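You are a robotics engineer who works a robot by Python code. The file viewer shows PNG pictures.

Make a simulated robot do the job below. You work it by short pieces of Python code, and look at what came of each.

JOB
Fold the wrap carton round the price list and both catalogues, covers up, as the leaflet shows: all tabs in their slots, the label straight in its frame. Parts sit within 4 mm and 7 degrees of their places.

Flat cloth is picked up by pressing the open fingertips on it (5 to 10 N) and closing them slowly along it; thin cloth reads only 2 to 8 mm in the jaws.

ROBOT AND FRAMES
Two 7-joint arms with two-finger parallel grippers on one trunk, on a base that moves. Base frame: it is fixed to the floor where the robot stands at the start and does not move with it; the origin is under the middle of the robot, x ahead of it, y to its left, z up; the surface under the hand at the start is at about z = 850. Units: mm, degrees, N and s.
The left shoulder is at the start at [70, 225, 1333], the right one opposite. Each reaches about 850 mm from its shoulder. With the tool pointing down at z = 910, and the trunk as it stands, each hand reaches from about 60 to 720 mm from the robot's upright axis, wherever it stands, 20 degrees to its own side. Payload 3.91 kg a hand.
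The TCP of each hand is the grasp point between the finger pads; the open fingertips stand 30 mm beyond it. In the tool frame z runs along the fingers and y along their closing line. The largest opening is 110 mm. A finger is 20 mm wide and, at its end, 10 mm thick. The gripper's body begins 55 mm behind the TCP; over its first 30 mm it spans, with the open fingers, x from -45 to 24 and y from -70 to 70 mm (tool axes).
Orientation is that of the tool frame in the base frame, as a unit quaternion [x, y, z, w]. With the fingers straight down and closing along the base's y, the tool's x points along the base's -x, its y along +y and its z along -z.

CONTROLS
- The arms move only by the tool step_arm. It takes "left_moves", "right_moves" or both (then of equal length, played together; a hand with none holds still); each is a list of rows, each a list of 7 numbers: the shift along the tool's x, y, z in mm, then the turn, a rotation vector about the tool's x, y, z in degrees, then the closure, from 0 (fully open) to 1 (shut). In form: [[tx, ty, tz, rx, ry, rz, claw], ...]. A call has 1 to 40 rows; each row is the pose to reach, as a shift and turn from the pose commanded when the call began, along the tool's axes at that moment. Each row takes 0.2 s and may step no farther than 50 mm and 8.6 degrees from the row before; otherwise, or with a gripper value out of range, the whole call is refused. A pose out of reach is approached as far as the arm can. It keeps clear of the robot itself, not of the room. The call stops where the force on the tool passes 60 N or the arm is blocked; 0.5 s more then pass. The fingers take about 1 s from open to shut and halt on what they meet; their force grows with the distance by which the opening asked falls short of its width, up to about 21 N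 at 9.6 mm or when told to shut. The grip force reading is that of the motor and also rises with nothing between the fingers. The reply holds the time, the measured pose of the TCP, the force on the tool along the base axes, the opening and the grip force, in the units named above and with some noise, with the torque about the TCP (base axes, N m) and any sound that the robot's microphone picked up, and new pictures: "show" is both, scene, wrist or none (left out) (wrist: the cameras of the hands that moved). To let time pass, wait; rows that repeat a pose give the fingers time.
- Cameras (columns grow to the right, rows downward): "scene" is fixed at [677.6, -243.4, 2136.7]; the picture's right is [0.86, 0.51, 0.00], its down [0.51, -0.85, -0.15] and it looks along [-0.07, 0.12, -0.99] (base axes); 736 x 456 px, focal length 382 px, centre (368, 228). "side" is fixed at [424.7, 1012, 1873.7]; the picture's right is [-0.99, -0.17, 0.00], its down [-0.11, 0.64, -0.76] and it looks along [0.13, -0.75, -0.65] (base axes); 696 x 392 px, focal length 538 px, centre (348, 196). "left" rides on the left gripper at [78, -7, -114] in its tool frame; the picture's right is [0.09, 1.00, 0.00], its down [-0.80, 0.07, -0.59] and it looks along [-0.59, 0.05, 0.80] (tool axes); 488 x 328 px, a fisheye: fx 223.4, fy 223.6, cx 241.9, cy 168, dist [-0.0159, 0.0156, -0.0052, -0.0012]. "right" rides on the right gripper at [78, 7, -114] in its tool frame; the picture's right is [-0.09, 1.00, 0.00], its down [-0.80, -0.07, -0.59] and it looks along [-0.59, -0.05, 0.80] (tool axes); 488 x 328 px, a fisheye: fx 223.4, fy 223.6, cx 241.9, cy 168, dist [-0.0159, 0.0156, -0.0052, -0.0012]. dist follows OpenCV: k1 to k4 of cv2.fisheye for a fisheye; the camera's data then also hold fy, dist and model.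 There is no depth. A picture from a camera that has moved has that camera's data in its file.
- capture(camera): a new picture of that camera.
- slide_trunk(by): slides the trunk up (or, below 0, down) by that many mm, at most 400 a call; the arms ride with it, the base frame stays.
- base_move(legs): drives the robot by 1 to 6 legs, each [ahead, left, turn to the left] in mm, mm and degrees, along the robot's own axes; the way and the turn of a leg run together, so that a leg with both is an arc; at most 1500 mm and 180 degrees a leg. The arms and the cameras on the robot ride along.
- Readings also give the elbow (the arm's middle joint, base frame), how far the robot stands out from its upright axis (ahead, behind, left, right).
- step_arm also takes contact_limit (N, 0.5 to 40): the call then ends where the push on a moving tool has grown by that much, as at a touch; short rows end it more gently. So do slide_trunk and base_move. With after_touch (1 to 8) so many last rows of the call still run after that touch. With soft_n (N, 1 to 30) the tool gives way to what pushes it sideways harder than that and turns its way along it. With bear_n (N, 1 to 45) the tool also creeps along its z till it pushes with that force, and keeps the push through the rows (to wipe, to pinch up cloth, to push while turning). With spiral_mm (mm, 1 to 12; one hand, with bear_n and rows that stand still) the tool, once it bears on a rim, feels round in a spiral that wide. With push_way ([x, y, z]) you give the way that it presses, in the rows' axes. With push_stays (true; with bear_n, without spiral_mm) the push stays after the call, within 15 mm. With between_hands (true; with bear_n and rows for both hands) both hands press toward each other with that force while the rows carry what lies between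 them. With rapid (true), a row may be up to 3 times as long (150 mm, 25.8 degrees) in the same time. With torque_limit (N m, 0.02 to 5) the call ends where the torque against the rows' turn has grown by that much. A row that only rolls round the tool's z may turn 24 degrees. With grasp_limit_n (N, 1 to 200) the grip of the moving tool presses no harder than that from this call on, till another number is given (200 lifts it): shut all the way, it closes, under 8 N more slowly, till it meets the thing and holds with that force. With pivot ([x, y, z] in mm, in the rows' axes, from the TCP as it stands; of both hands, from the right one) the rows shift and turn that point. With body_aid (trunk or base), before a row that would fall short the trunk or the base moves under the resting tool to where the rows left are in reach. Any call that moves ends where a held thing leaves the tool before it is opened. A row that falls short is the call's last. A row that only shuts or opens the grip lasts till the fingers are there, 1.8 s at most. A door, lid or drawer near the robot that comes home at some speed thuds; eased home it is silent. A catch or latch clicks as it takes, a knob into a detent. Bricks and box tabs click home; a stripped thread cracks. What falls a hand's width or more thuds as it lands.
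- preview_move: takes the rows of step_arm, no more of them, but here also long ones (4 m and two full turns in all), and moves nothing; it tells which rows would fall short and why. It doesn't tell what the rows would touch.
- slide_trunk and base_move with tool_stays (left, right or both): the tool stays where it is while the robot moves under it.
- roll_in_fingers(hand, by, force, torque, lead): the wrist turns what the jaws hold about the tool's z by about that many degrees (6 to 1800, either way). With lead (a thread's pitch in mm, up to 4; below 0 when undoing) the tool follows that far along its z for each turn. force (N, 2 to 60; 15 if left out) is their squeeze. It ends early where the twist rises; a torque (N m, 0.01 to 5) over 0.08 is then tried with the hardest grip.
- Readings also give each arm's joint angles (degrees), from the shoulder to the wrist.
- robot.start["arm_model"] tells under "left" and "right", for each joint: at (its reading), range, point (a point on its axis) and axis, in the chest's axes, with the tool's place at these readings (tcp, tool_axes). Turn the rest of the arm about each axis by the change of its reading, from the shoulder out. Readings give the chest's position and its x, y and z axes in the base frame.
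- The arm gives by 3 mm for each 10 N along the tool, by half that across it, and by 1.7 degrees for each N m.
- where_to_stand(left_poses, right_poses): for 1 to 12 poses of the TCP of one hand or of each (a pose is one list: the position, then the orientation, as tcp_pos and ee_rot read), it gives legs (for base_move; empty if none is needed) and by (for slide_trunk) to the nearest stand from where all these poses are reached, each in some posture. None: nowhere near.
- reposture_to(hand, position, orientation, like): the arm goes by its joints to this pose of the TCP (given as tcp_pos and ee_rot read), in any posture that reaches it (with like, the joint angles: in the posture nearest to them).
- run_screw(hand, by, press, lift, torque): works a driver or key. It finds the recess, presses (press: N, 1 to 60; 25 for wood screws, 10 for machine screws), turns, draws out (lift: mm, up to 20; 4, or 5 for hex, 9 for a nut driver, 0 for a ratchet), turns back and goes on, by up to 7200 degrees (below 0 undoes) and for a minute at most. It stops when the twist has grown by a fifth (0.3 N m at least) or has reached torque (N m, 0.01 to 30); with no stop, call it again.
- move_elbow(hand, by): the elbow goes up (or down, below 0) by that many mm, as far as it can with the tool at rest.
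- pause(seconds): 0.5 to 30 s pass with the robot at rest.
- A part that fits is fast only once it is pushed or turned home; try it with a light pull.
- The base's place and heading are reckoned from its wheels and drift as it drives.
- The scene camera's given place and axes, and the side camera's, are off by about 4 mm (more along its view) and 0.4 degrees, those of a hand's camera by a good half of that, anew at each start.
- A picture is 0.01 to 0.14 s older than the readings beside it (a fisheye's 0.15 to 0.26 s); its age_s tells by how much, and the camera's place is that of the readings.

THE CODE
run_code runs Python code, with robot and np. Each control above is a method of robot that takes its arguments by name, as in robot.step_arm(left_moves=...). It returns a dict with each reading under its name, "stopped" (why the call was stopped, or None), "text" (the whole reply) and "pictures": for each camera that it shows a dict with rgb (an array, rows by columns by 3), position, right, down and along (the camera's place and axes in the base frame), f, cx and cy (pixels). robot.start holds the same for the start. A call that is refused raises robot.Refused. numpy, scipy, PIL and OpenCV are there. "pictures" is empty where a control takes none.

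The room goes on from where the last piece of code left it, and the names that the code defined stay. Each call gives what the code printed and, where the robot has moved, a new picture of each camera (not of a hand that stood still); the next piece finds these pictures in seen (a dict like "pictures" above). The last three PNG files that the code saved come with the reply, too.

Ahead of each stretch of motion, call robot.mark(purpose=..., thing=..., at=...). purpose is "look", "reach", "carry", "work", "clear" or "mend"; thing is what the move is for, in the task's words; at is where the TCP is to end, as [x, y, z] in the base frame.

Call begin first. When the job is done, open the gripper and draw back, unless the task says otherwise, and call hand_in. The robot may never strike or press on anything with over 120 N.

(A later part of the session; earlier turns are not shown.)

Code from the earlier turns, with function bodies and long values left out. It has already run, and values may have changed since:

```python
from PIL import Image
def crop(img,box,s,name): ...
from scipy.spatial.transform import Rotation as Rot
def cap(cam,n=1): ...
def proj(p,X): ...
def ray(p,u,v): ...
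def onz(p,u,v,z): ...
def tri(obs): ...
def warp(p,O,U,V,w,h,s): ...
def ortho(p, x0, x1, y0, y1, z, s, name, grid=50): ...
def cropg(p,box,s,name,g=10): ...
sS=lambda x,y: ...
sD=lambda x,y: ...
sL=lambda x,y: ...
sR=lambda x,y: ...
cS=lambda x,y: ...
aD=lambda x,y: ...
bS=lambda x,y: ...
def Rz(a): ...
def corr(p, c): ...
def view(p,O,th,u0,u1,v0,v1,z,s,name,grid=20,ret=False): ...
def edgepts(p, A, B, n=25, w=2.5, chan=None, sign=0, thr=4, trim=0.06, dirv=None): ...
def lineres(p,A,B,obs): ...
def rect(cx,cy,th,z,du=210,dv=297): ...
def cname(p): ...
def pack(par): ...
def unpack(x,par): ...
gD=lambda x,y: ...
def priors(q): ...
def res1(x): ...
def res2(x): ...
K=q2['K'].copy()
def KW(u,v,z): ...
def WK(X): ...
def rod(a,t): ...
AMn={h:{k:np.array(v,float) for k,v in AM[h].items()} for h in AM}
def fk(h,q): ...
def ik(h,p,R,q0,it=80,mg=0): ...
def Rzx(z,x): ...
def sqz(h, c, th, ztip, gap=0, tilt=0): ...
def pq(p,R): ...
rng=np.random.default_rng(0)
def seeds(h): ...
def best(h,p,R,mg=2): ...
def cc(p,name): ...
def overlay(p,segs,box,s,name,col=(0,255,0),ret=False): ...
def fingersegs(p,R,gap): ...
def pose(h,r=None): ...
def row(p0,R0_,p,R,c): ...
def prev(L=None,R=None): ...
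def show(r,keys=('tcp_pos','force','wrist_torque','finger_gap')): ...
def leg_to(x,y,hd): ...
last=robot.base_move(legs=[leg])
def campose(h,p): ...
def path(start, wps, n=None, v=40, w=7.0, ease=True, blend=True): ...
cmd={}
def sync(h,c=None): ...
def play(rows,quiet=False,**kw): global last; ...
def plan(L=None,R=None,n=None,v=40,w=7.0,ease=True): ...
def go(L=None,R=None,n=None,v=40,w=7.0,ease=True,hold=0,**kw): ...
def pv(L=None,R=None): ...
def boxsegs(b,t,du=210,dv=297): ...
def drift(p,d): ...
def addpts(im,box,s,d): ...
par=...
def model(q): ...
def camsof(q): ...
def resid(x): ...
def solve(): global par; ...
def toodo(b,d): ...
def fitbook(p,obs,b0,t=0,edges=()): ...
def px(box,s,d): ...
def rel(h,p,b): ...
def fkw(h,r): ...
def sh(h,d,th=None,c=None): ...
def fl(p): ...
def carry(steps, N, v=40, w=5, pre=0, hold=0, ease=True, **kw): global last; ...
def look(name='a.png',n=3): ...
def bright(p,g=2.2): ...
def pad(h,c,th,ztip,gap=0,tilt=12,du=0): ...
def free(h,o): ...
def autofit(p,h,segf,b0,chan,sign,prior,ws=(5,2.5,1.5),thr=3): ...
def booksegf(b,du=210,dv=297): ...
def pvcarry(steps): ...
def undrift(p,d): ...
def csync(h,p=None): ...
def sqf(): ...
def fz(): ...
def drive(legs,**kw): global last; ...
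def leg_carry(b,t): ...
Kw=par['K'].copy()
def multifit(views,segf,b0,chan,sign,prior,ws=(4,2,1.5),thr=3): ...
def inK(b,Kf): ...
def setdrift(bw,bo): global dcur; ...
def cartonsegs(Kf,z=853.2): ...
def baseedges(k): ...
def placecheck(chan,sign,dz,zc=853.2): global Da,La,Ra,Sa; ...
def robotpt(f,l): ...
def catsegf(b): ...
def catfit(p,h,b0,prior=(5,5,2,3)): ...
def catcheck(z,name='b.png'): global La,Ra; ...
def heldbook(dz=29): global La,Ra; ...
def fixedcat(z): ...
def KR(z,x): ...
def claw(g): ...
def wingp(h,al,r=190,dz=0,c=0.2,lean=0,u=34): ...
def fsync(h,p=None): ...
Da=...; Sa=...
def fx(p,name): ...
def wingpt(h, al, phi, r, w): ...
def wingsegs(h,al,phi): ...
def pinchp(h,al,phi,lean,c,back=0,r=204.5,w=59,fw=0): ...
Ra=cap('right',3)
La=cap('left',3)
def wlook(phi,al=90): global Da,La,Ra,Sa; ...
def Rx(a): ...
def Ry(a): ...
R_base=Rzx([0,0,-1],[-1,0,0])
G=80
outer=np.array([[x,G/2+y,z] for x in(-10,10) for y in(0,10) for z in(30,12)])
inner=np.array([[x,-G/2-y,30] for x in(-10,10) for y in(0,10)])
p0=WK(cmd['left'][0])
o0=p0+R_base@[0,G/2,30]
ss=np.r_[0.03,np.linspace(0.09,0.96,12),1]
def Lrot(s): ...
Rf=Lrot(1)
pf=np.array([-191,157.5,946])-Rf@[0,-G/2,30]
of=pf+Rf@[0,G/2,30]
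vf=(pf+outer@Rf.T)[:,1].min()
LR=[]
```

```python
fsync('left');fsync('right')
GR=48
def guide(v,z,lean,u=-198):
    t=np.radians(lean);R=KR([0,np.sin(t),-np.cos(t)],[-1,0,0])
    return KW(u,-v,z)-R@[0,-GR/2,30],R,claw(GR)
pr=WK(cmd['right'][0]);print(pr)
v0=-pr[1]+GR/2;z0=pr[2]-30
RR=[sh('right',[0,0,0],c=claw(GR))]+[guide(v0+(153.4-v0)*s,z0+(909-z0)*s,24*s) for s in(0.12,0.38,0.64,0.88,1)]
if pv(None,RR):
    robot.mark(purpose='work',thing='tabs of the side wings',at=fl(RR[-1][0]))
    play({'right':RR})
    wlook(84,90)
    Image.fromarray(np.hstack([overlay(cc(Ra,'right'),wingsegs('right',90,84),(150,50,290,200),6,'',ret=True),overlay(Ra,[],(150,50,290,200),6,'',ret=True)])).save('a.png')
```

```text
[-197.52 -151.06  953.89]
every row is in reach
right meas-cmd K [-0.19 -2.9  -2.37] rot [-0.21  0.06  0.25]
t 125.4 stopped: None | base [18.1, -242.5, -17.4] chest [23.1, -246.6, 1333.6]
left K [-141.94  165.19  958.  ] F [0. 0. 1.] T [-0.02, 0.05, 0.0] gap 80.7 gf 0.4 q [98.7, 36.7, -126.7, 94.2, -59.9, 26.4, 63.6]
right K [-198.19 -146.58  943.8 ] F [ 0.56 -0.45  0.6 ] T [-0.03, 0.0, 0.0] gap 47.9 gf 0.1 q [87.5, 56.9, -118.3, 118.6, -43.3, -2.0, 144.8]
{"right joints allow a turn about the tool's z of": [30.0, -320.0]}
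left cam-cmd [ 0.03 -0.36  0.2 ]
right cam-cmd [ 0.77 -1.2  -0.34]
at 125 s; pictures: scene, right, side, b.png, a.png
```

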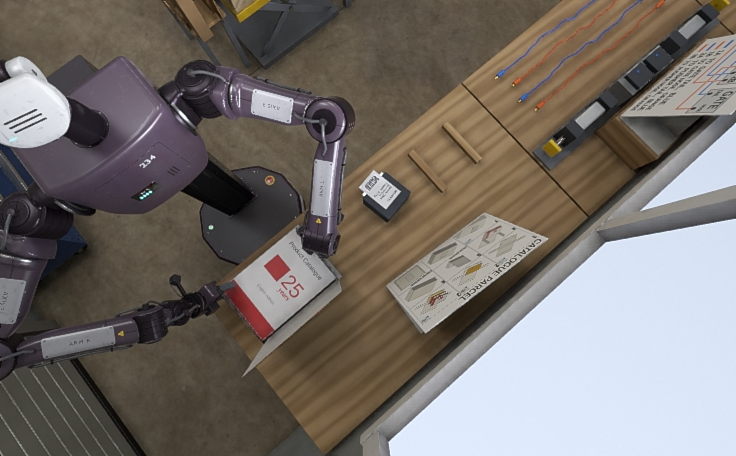

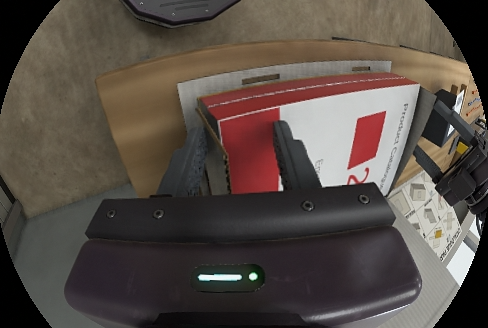

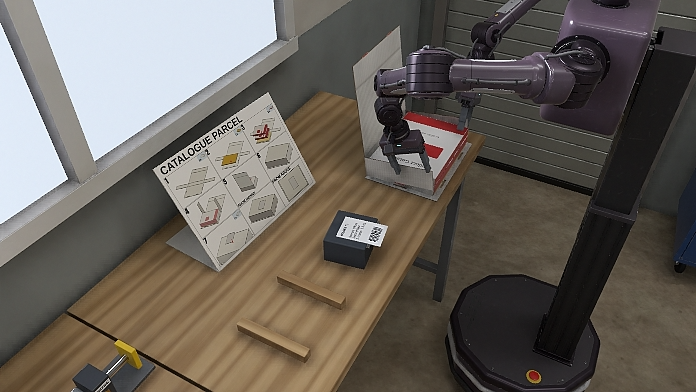

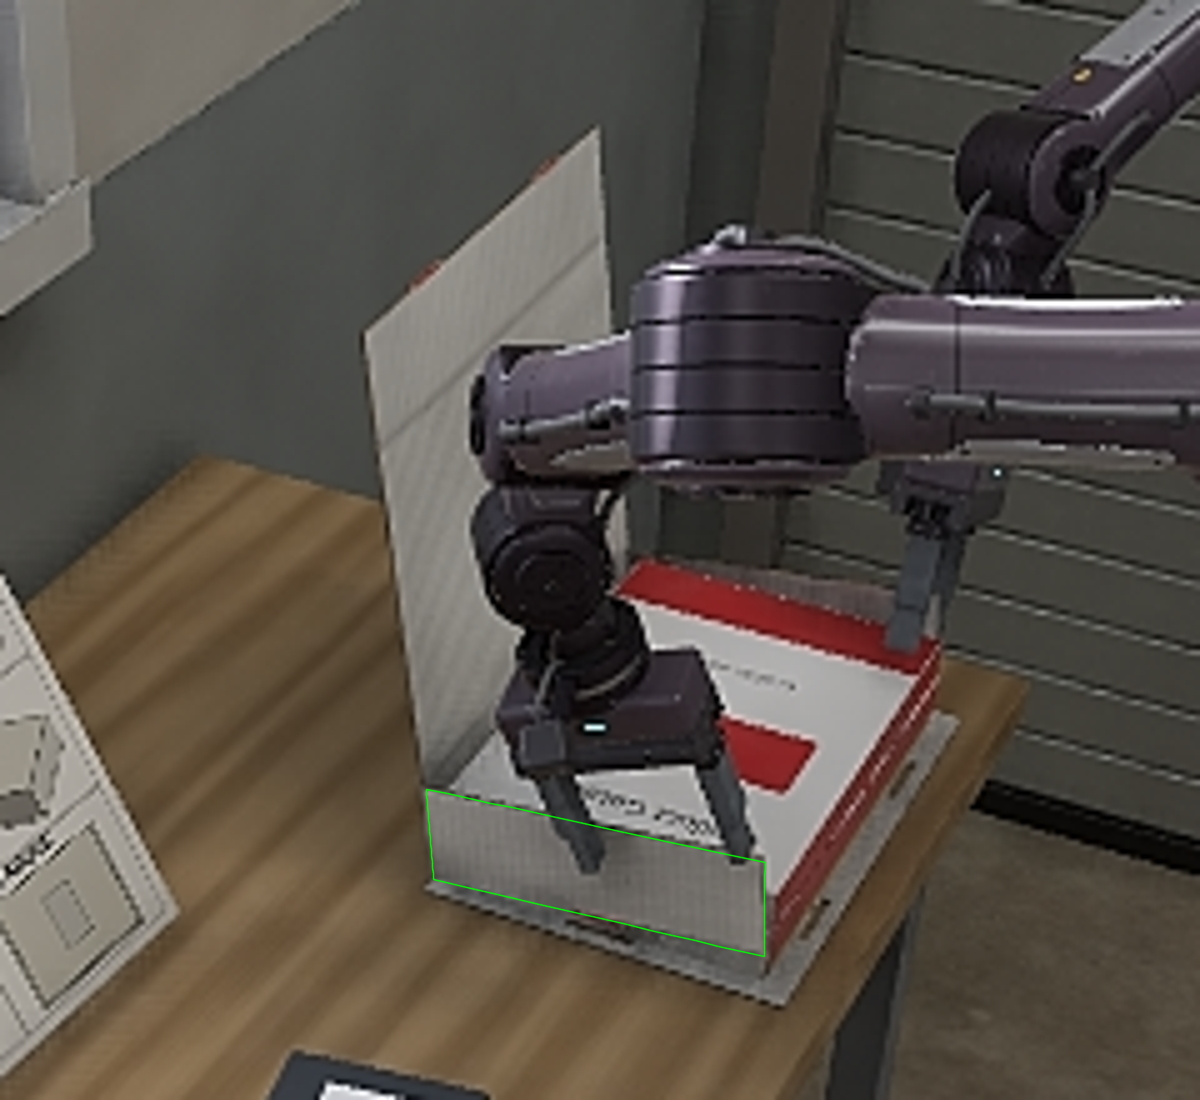

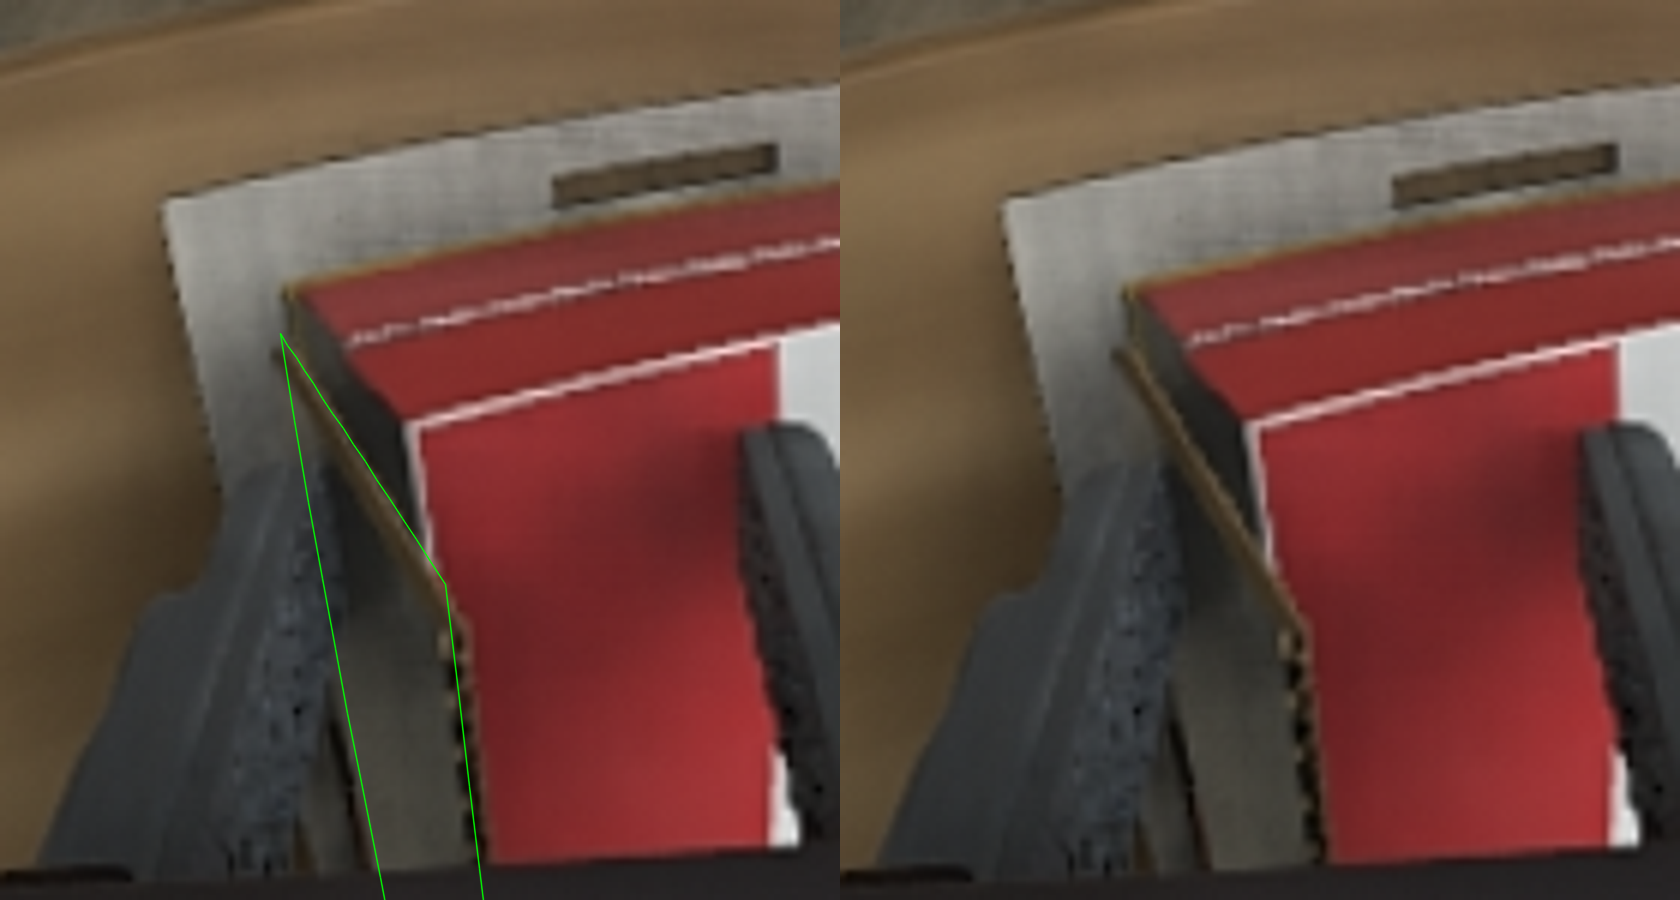

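```python
robot.mark(purpose='work',thing='tabs of the side wings',at=fl(sh('left',[-6,0,-24])[0]))
ds=[3,7,11,14.5,17.5,20,22,23.5,25,26.5,28]
rows={'left':[sh('left',[-6*min(1,d/24),0,-d]) for d in ds],'right':[sh('right',[-3*min(1,d/24),1.2*min(1,d/11),-5*min(1,d/24)]) for d in ds]}
c0=dict(cmd)
play(rows,contact_limit=14)
print([l for l in last['text'].split('\n') if 'sound' in l or 'click' in l or 'heard' in l])
wlook(90,90)
Image.fromarray(np.vstack([overlay(La,[],(110,40,420,180),5,'',ret=True),overlay(Ra,[],(110,50,420,200),5,'',ret=True)])).save('a.png')
```

```text
left meas-cmd K [-0.06 -0.8   0.72] rot [-0.31  0.15 -0.06]
right meas-cmd K [-0.9  -1.59 -1.27] rot [-0.19 -0.03  0.12]
t 128.0 stopped: None | base [18.1, -242.5, -17.4] chest [21.6, -246.1, 1333.1]
left K [-148.75  164.86  931.9 ] F [-0.6  -0.08  7.1 ] T [0.04, 0.38, 0.03] gap 81.2 gf 0.9 q [92.9, 36.9, -123.9, 91.8, -60.3, 23.3, 61.3]
right K [-201.9  -144.07  939.9 ] F [0.31 1.35 0.3 ] T [0.02, 0.02, 0.01] gap 47.9 gf 0.0 q [86.6, 56.6, -118.5, 118.5, -42.5, -2.9, 144.6]
{"left joints allow a turn about the tool's z of": [240.0, -120.0], "right joints allow a turn about the tool's z of": [30.0, -320.0], 'heard': 'click, click'}
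['heard: click, click']
left cam-cmd [-0.39 -0.85  1.11]
right cam-cmd [-1.38 -0.9  -0.01]
at 128 s; pictures: scene, right, left, side, b.png, a.png
```

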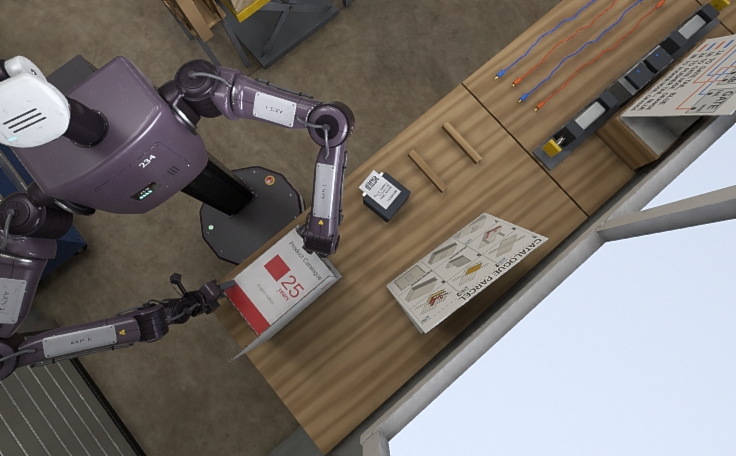

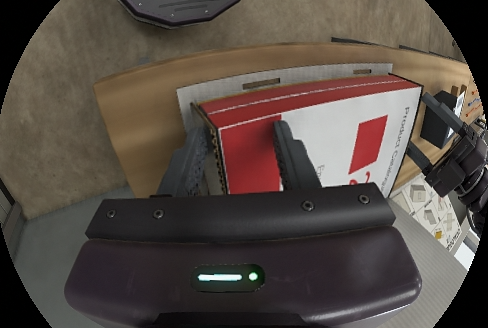

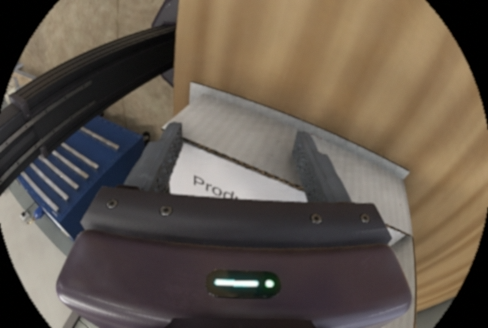

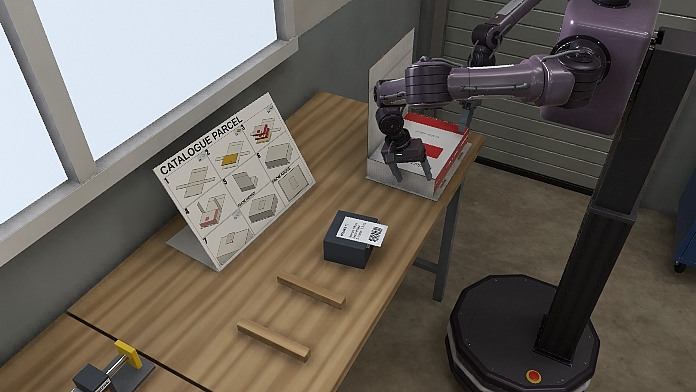

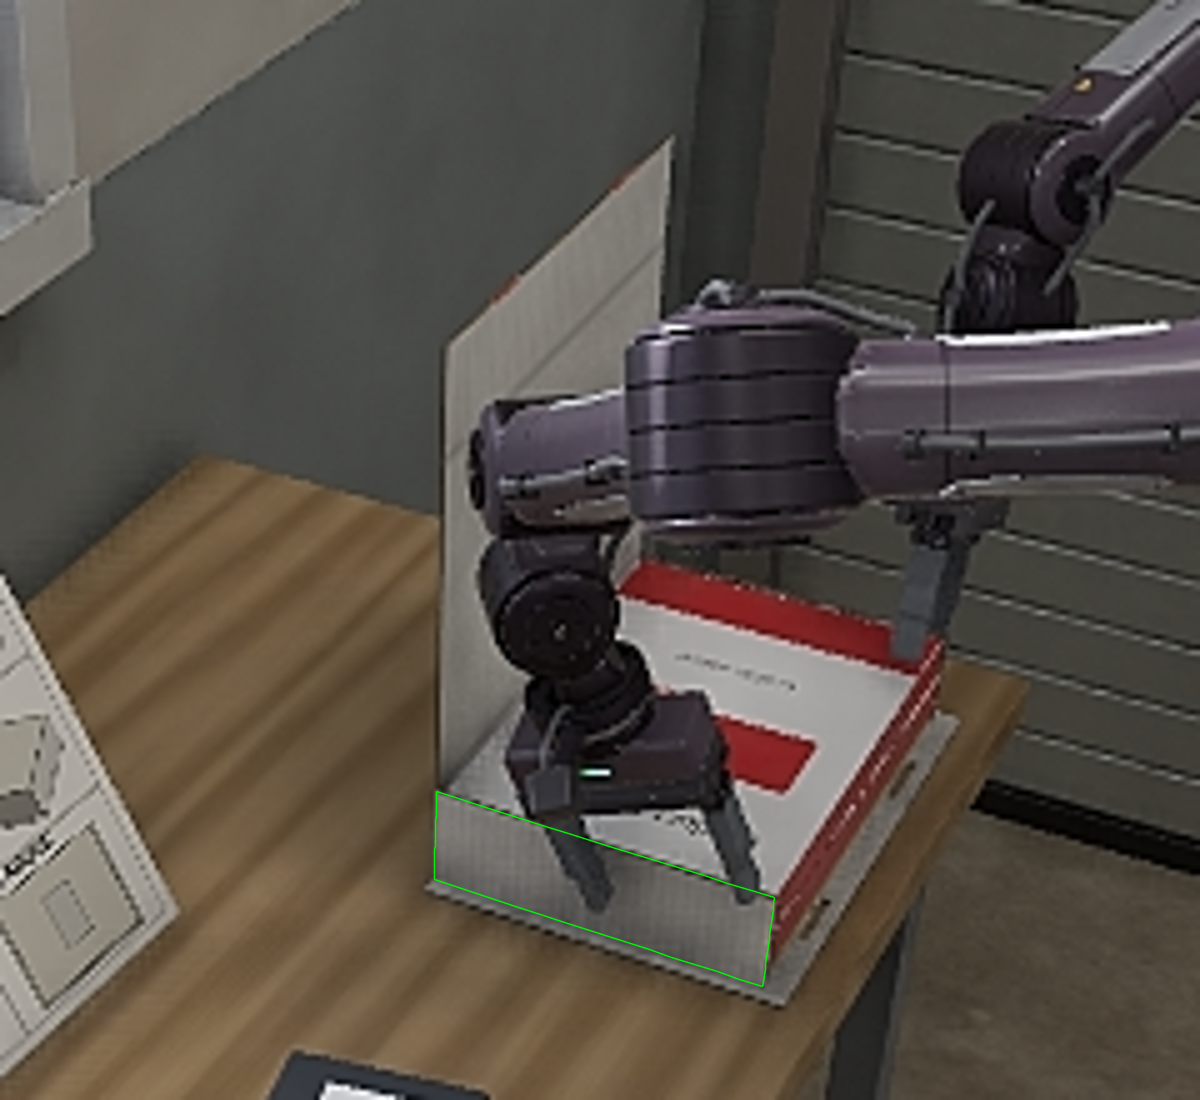

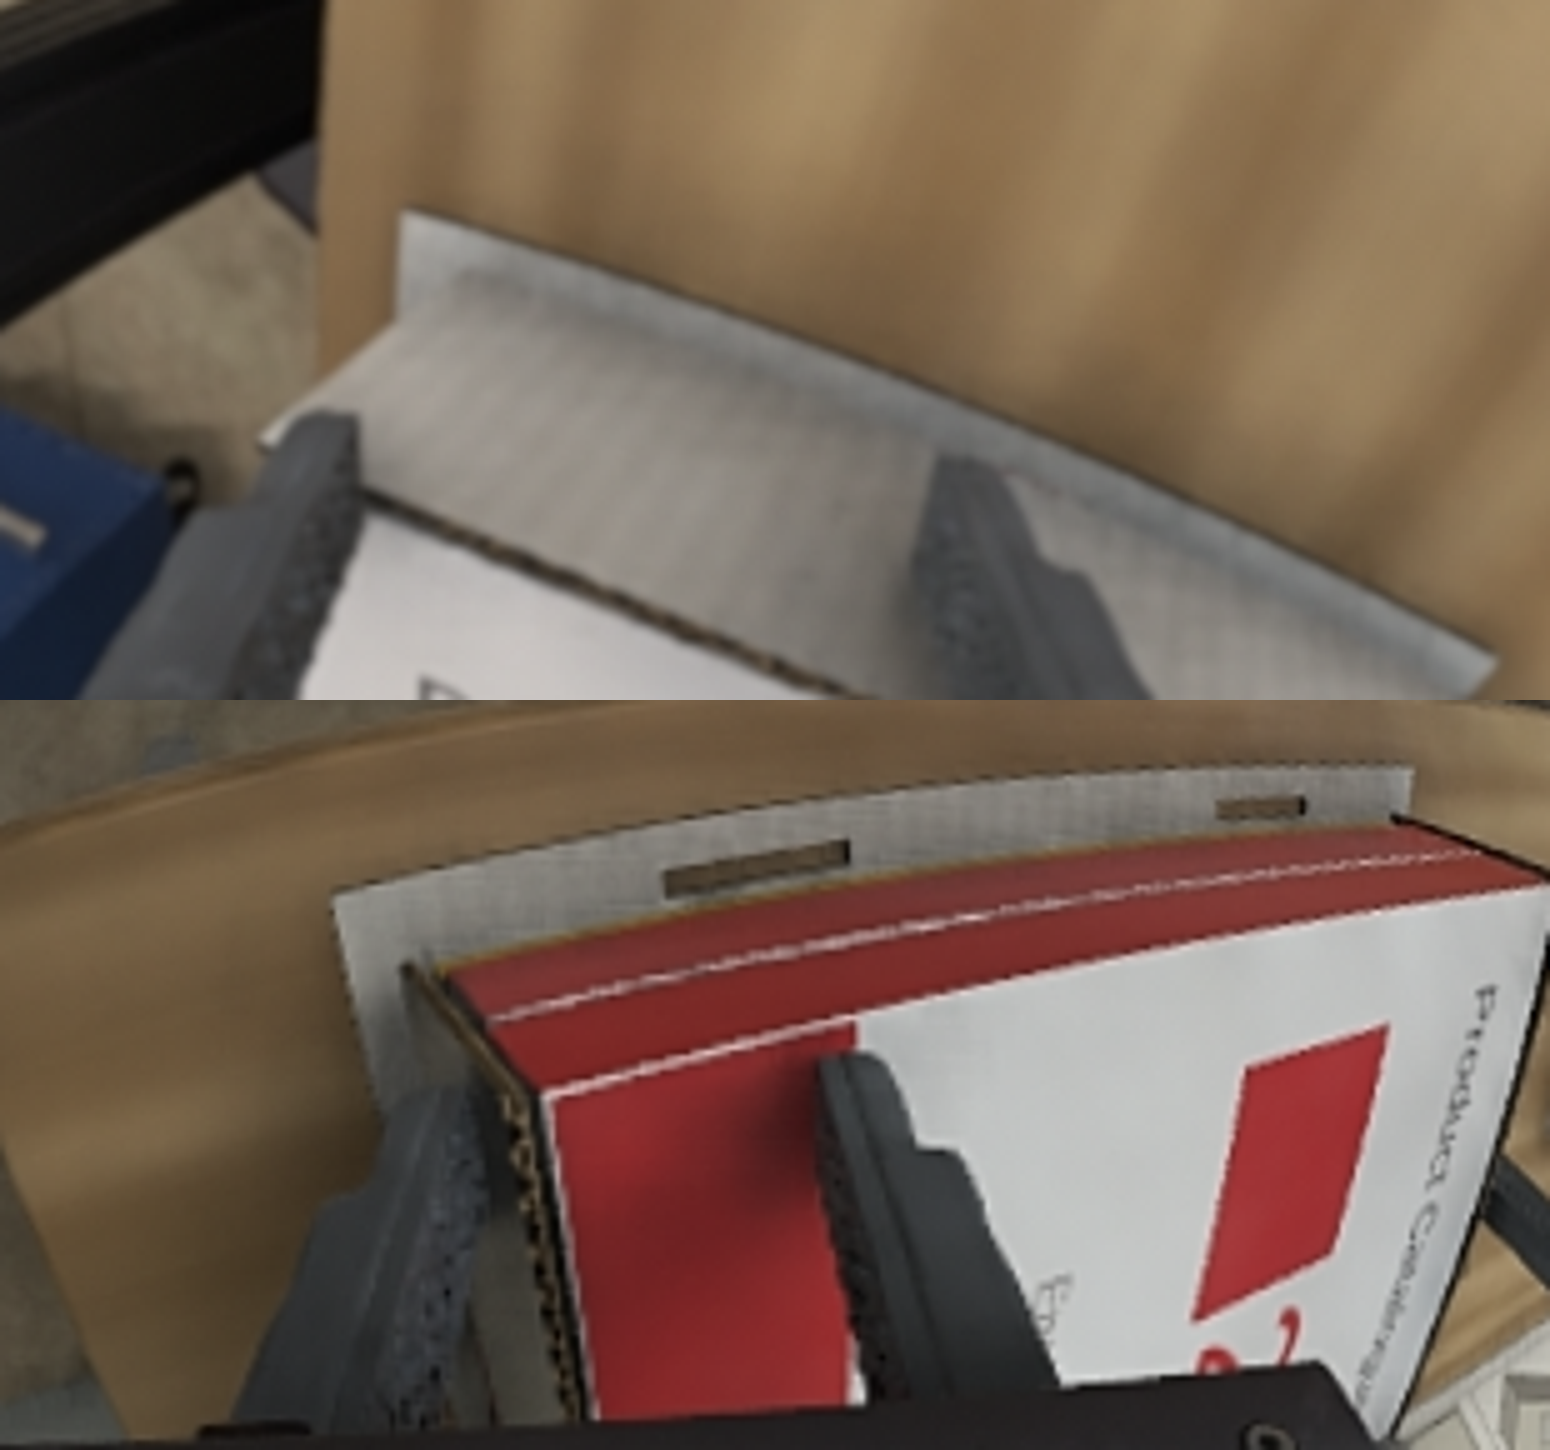

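```python
robot.mark(purpose='clear',thing='side wings of the carton',at=fl(sh('left',[0,10,14])[0]))
play({'left':[sh('left',d) for d in([0,0.5,2],[0,3,7],[0,10,14])],'right':[sh('right',d) for d in([0,-1,0],[0,-4,1],[0,-10,3])]})
wlook(90,90)
fsync('left',La);fsync('right',Ra)
TL=30;VL=-40
def lidp(th,ga,s=51,off=0,v=None):
    t=np.radians(TL);a=np.radians(th);g=np.radians(ga)
    C=np.array([-0.7,921.3])+219.5*np.array([-np.sin(a),np.cos(a)]);n=np.array([np.cos(g),np.sin(g)])
    A=C+s*np.array([-np.sin(g),np.cos(g)])+n*(1.2+off+max(0,8.5*np.cos(g-t)))
    R=KR([np.sin(t),0,-np.cos(t)],[0,-1,0]);sgn=-np.sign((Rz(K[2]).T@R[:,1])[0])
    return KW(A[0],VL if v is None else v,A[1])-R@[0,sgn*55,30],R,0
up=lidp(0,0,92,-30);print(WK(up[0]))
Wl=[up,lidp(0,0,88,18),lidp(0,0,58,14)]+[lidp(g*90/105,g) for g in(20,40,60,80,105)]+[lidp(89.5,145),lidp(88,162),lidp(88,180),lidp(90,180,57)]
pv(None,Wl);print([WK(w[0]) for w in Wl])
```

```text
left meas-cmd K [ 0.18 -0.46 -1.78] rot [-0.09 -0.15 -0.15]
right meas-cmd K [ 0.34 -2.31 -2.37] rot [-0.19 -0.03  0.12]
t 129.2 stopped: None | base [18.1, -242.5, -17.4] chest [22.3, -246.9, 1332.8]
left K [-148.51  175.19  943.4 ] F [ 0.52 -0.99 -0.2 ] T [-0.01, -0.02, -0.03] gap 80.6 gf 0.1 q [94.8, 39.2, -123.9, 93.9, -61.6, 23.1, 60.8]
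right K [-200.66 -154.78  941.8 ] F [0.41 0.02 0.6 ] T [-0.03, 0.0, -0.02] gap 47.9 gf 0.0 q [88.6, 58.3, -120.3, 119.0, -42.3, -1.8, 143.6]
{"left joints allow a turn about the tool's z of": [240.0, -120.0], "right joints allow a turn about the tool's z of": [30.0, -320.0]}
left cam-cmd [ 0.96 -0.23 -1.69]
right cam-cmd [ 0.65 -0.06 -1.73]
[  10.49  -40.   1286.28]
every row is in reach
[array([  10.49,  -40.  , 1286.28]), array([  58.49,  -40.  , 1282.28]), array([  54.49,  -40.  , 1252.28]), array([ -41.22,  -40.  , 1235.73]), array([-117.17,  -40.  , 1201.36]), array([-179.57,  -40.  , 1144.55]), array([-221.46,  -40.  , 1070.39]), array([-237.71,  -40.  ,  964.87]), array([-217.8 ,  -40.  ,  935.61]), array([-204.34,  -40.  ,  934.31]), array([-188.63,  -40.  ,  931.44]), array([-188.77,  -40.  ,  917.78])]
at 129 s; pictures: scene, right, left, side, a.png, b.png
```

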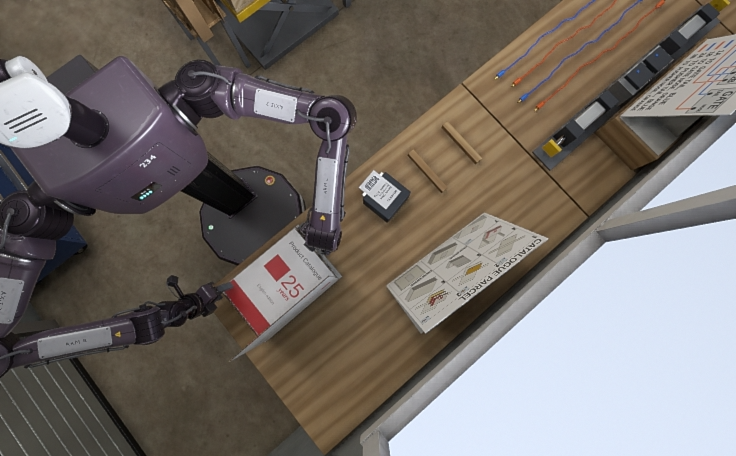

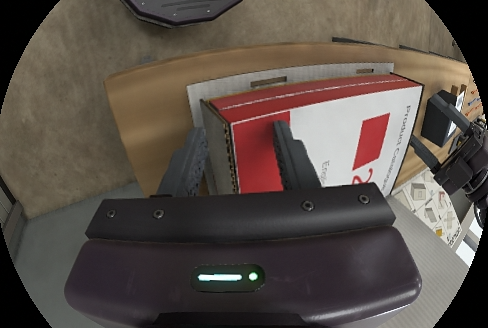

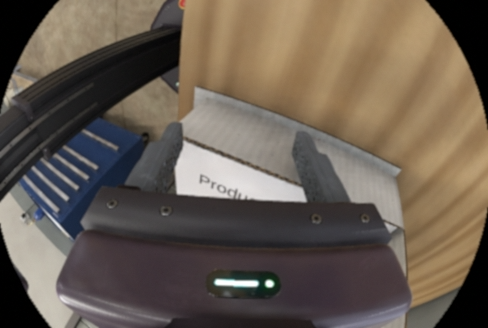

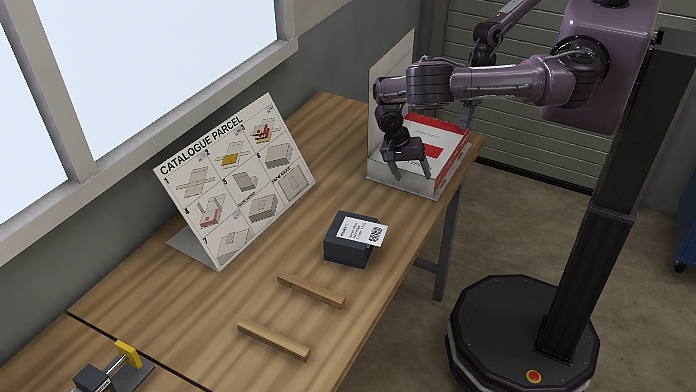

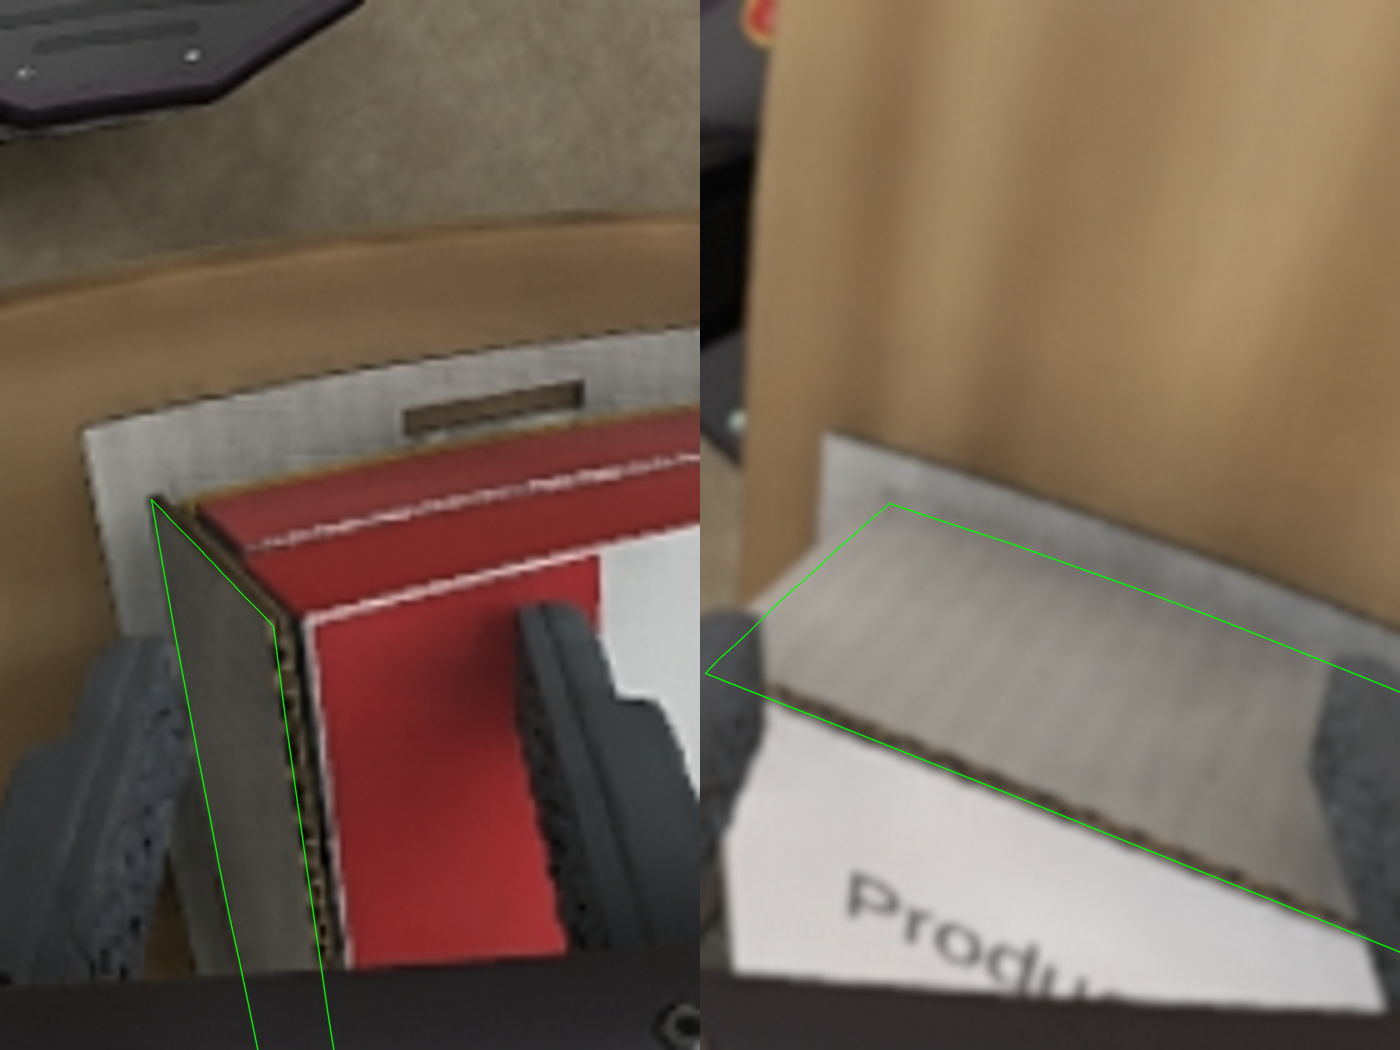

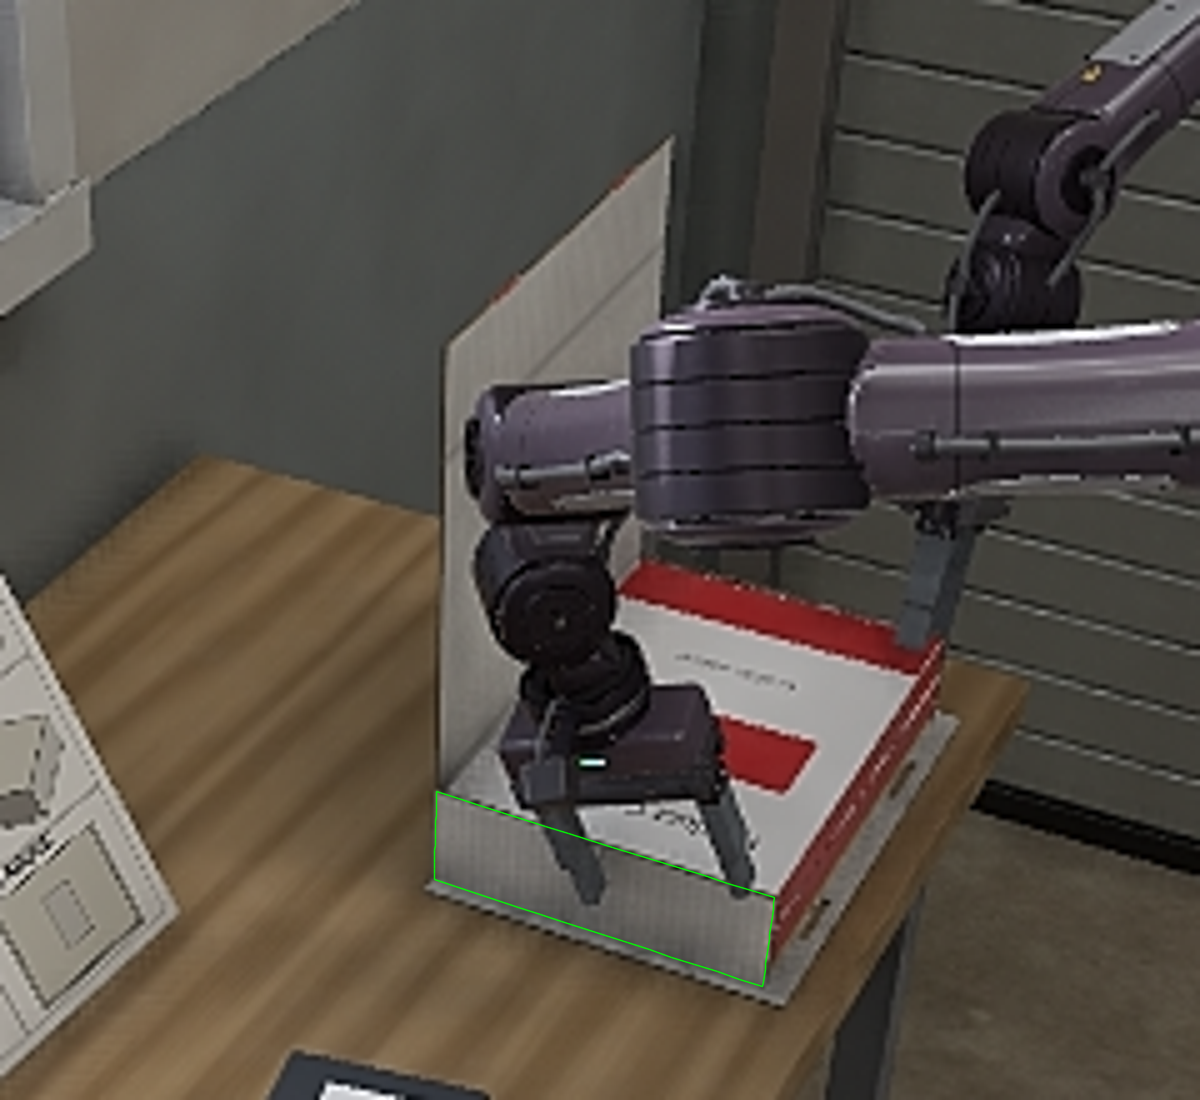

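```python
Lk=inK(par['Lb'],Kw);print(Lk)
def labp(c,z,back=0,pitch=0,cl=0.7,xs=1,dep=18):
    # c: label centre (u,v,yaw) in K
    R=Rz(c[2])@Ry(pitch)@Rzx([1,0,0],[0,xs,0]);tip=np.array([c[0],c[1],z])+Rz(c[2])@[-57.5+dep,0,0]
    return KW(*(tip-R[:,2]*(30+back))),Rz(K[2])@R,cl
for xs in(1,-1):
    Wt=[sh('left',[-20,70,70]),labp(Lk,1000,50,30,xs=xs),labp(Lk,927,45,xs=xs),labp(Lk,927,xs=xs),labp(Lk,960,xs=xs),labp([-110,0,0],960,0,5,xs=xs),labp([-110,0,0],936,0,7,xs=xs),labp([-110,0,0],936,40,7,xs=xs)]
    pv(Wt)
def chest(p,R):
    A=np.array(last['chest axes']).T;return A.T@(p-np.array(last['chest position'])),A.T@R
for xs in(1,-1):
  for w in(labp(Lk,927,xs=xs),labp([-110,0,0],936,0,7,xs=xs)):
    sols=[]
    for i in range(25):
        q,e=ik('left',*chest(w[0],w[1]),rng.uniform(*AMn['left']['range'].T),it=60)
        if e<1: sols.append(q)
    print(xs,len(sols));[print('   ',q.round(0)) for q in sorted(sols,key=lambda q:q[1])[::max(1,len(sols)//4)]]
```

```text
[-130.55  440.89    9.69]
left hand would fall short: row 3 (row 3: joint 3, 5 at its end (1 is at the shoulder); short by 56.0 mm and 16.0 degrees; another posture of the arm reaches the last pose; with body_aid the robot looks for a place from which the rows are in reach)
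left hand would fall short: row 3 (row 3: joint 3, 5 at its end (1 is at the shoulder); short by 55.0 mm and 20.0 degrees; another posture of the arm reaches the last pose; with body_aid the robot looks for a place from which the rows are in reach)
1 8
    [  10.  -20.   97.   88.  -84.   -6. -114.]
    [ -11.  -18.   68.   93.  -61.   12. -103.]
    [-26. -10.  48.  97. -39.  22. -91.]
    [-45.  25.   8.  98.  23.  26. -54.]
1 9
    [ -45.  -23.  -21.  103.    4.   22. -119.]
    [  74.   -3. -147.  103.   -5. -112.   62.]
    [-17.   9. -58.  97.  59.   6. -87.]
    [  4.  16. -84.  93.  82. -11. -77.]
    [  5.  16. -86.  92.  83. -12. -76.]
-1 15
    [  5. -21.  90.  89. -79.  -1.  68.]
    [  9. -20.  96.  88. -83.  -5.  67.]
    [-27.  -9.  46.  97. -37.  23.  90.]
    [-41.  49. -19.  94.  57.  15. 145.]
    [ -8.  65. -72.  88.  83.  -6. 157.]
-1 8
    [-45. -23. -21. 103.   4.  22.  61.]
    [  74.   -3. -147.  103.   -6. -112. -118.]
    [  74.   -3. -147.  103.   -6. -112. -118.]
    [-25.   4. -49.  99.  49.  12.  87.]
at 129 s; pictures: scene, side
```

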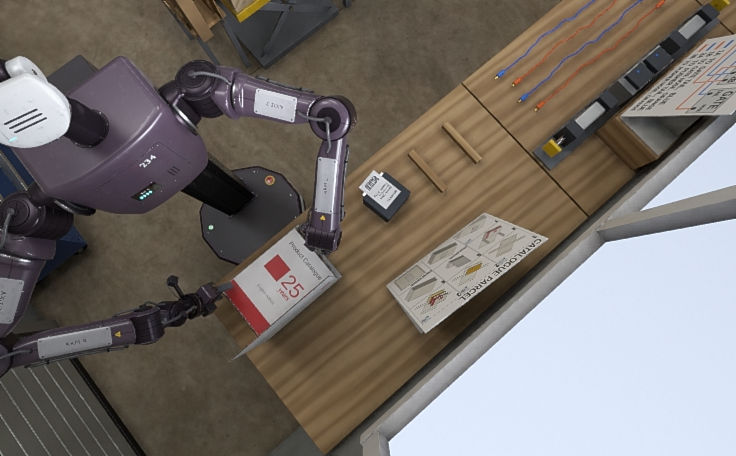

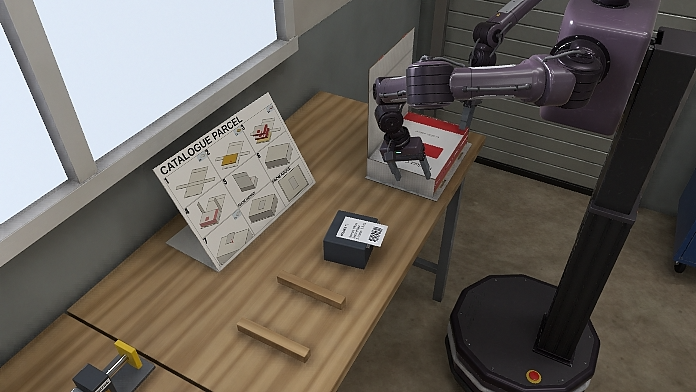

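```python
park=(KW(-200,330,1020),KR([np.sin(np.radians(30)),0,-np.cos(np.radians(30))],[0,1,0]),claw(40))
WR=[sh('right',[5,-8,45],c=0.4)]+Wl[:3]
rows=plan([sh('left',[-8,40,35]),park],WR,v=42)
if pv(rows['left'],rows['right']):
    robot.mark(purpose='reach',thing='lid of the carton',at=fl(Wl[2][0]))
    play(rows)
def lidsegs(th,ga):
    a=np.radians(th);g=np.radians(ga);H=np.array([-0.7,921.3]);C=H+219.5*np.array([-np.sin(a),np.cos(a)]);E=C+67.6*np.array([-np.sin(g),np.cos(g)])
    P=lambda X,s:KW(X[0],s*153.2,X[1])
    return [(P(H,1),P(C,1)),(P(H,-1),P(C,-1)),(P(C,1),P(C,-1)),(P(C,1),P(E,1)),(P(C,-1),P(E,-1)),(P(E,1),P(E,-1))]
def llook(th,ga):
    global Ra,Da,Sa
    Ra=cap('right',3);Da=cap('side',4);Sa=cap('scene',4)
    overlay(cc(Ra,'right'),lidsegs(th,ga),(0,0,488,230),3,'a.png');overlay(fx(Da,'side'),lidsegs(th,ga),(300,0,540,220),5,'b.png')
    print('cam-cmd',Rz(K[2]).T@(campose('right',Ra)[0]-cmd['right'][0]))
llook(0,0)
```

```text
every row is in reach
left meas-cmd K [-2.24  0.44 -1.7 ] rot [-0.04 -0.18 -0.08]
right meas-cmd K [-2.44 -2.36  1.42] rot [ 0.27 -0.14 -0.  ]
t 134.2 stopped: None | base [18.1, -242.5, -17.4] chest [22.7, -243.1, 1334.4]
left K [-202.24  330.44 1018.3 ] F [0.39 0.43 0.1 ] T [0.0, 0.01, 0.03] gap 41.2 gf 0.1 q [103.9, 107.3, -124.3, 138.2, -48.3, -31.1, 17.6]
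right K [  52.05  -42.36 1253.7 ] F [0.04 0.54 0.3 ] T [0.03, -0.02, -0.01] gap 108.2 gf 0.0 q [129.8, 9.6, -119.7, 82.1, -63.0, 13.0, 73.2]
{"left joints allow a turn about the tool's z of": [190.0, -160.0], "right joints allow a turn about the tool's z of": [110.0, -260.0]}
cam-cmd [-1.34 -1.51  2.92]
at 134 s; pictures: scene, right, left, side, a.png, b.png
```

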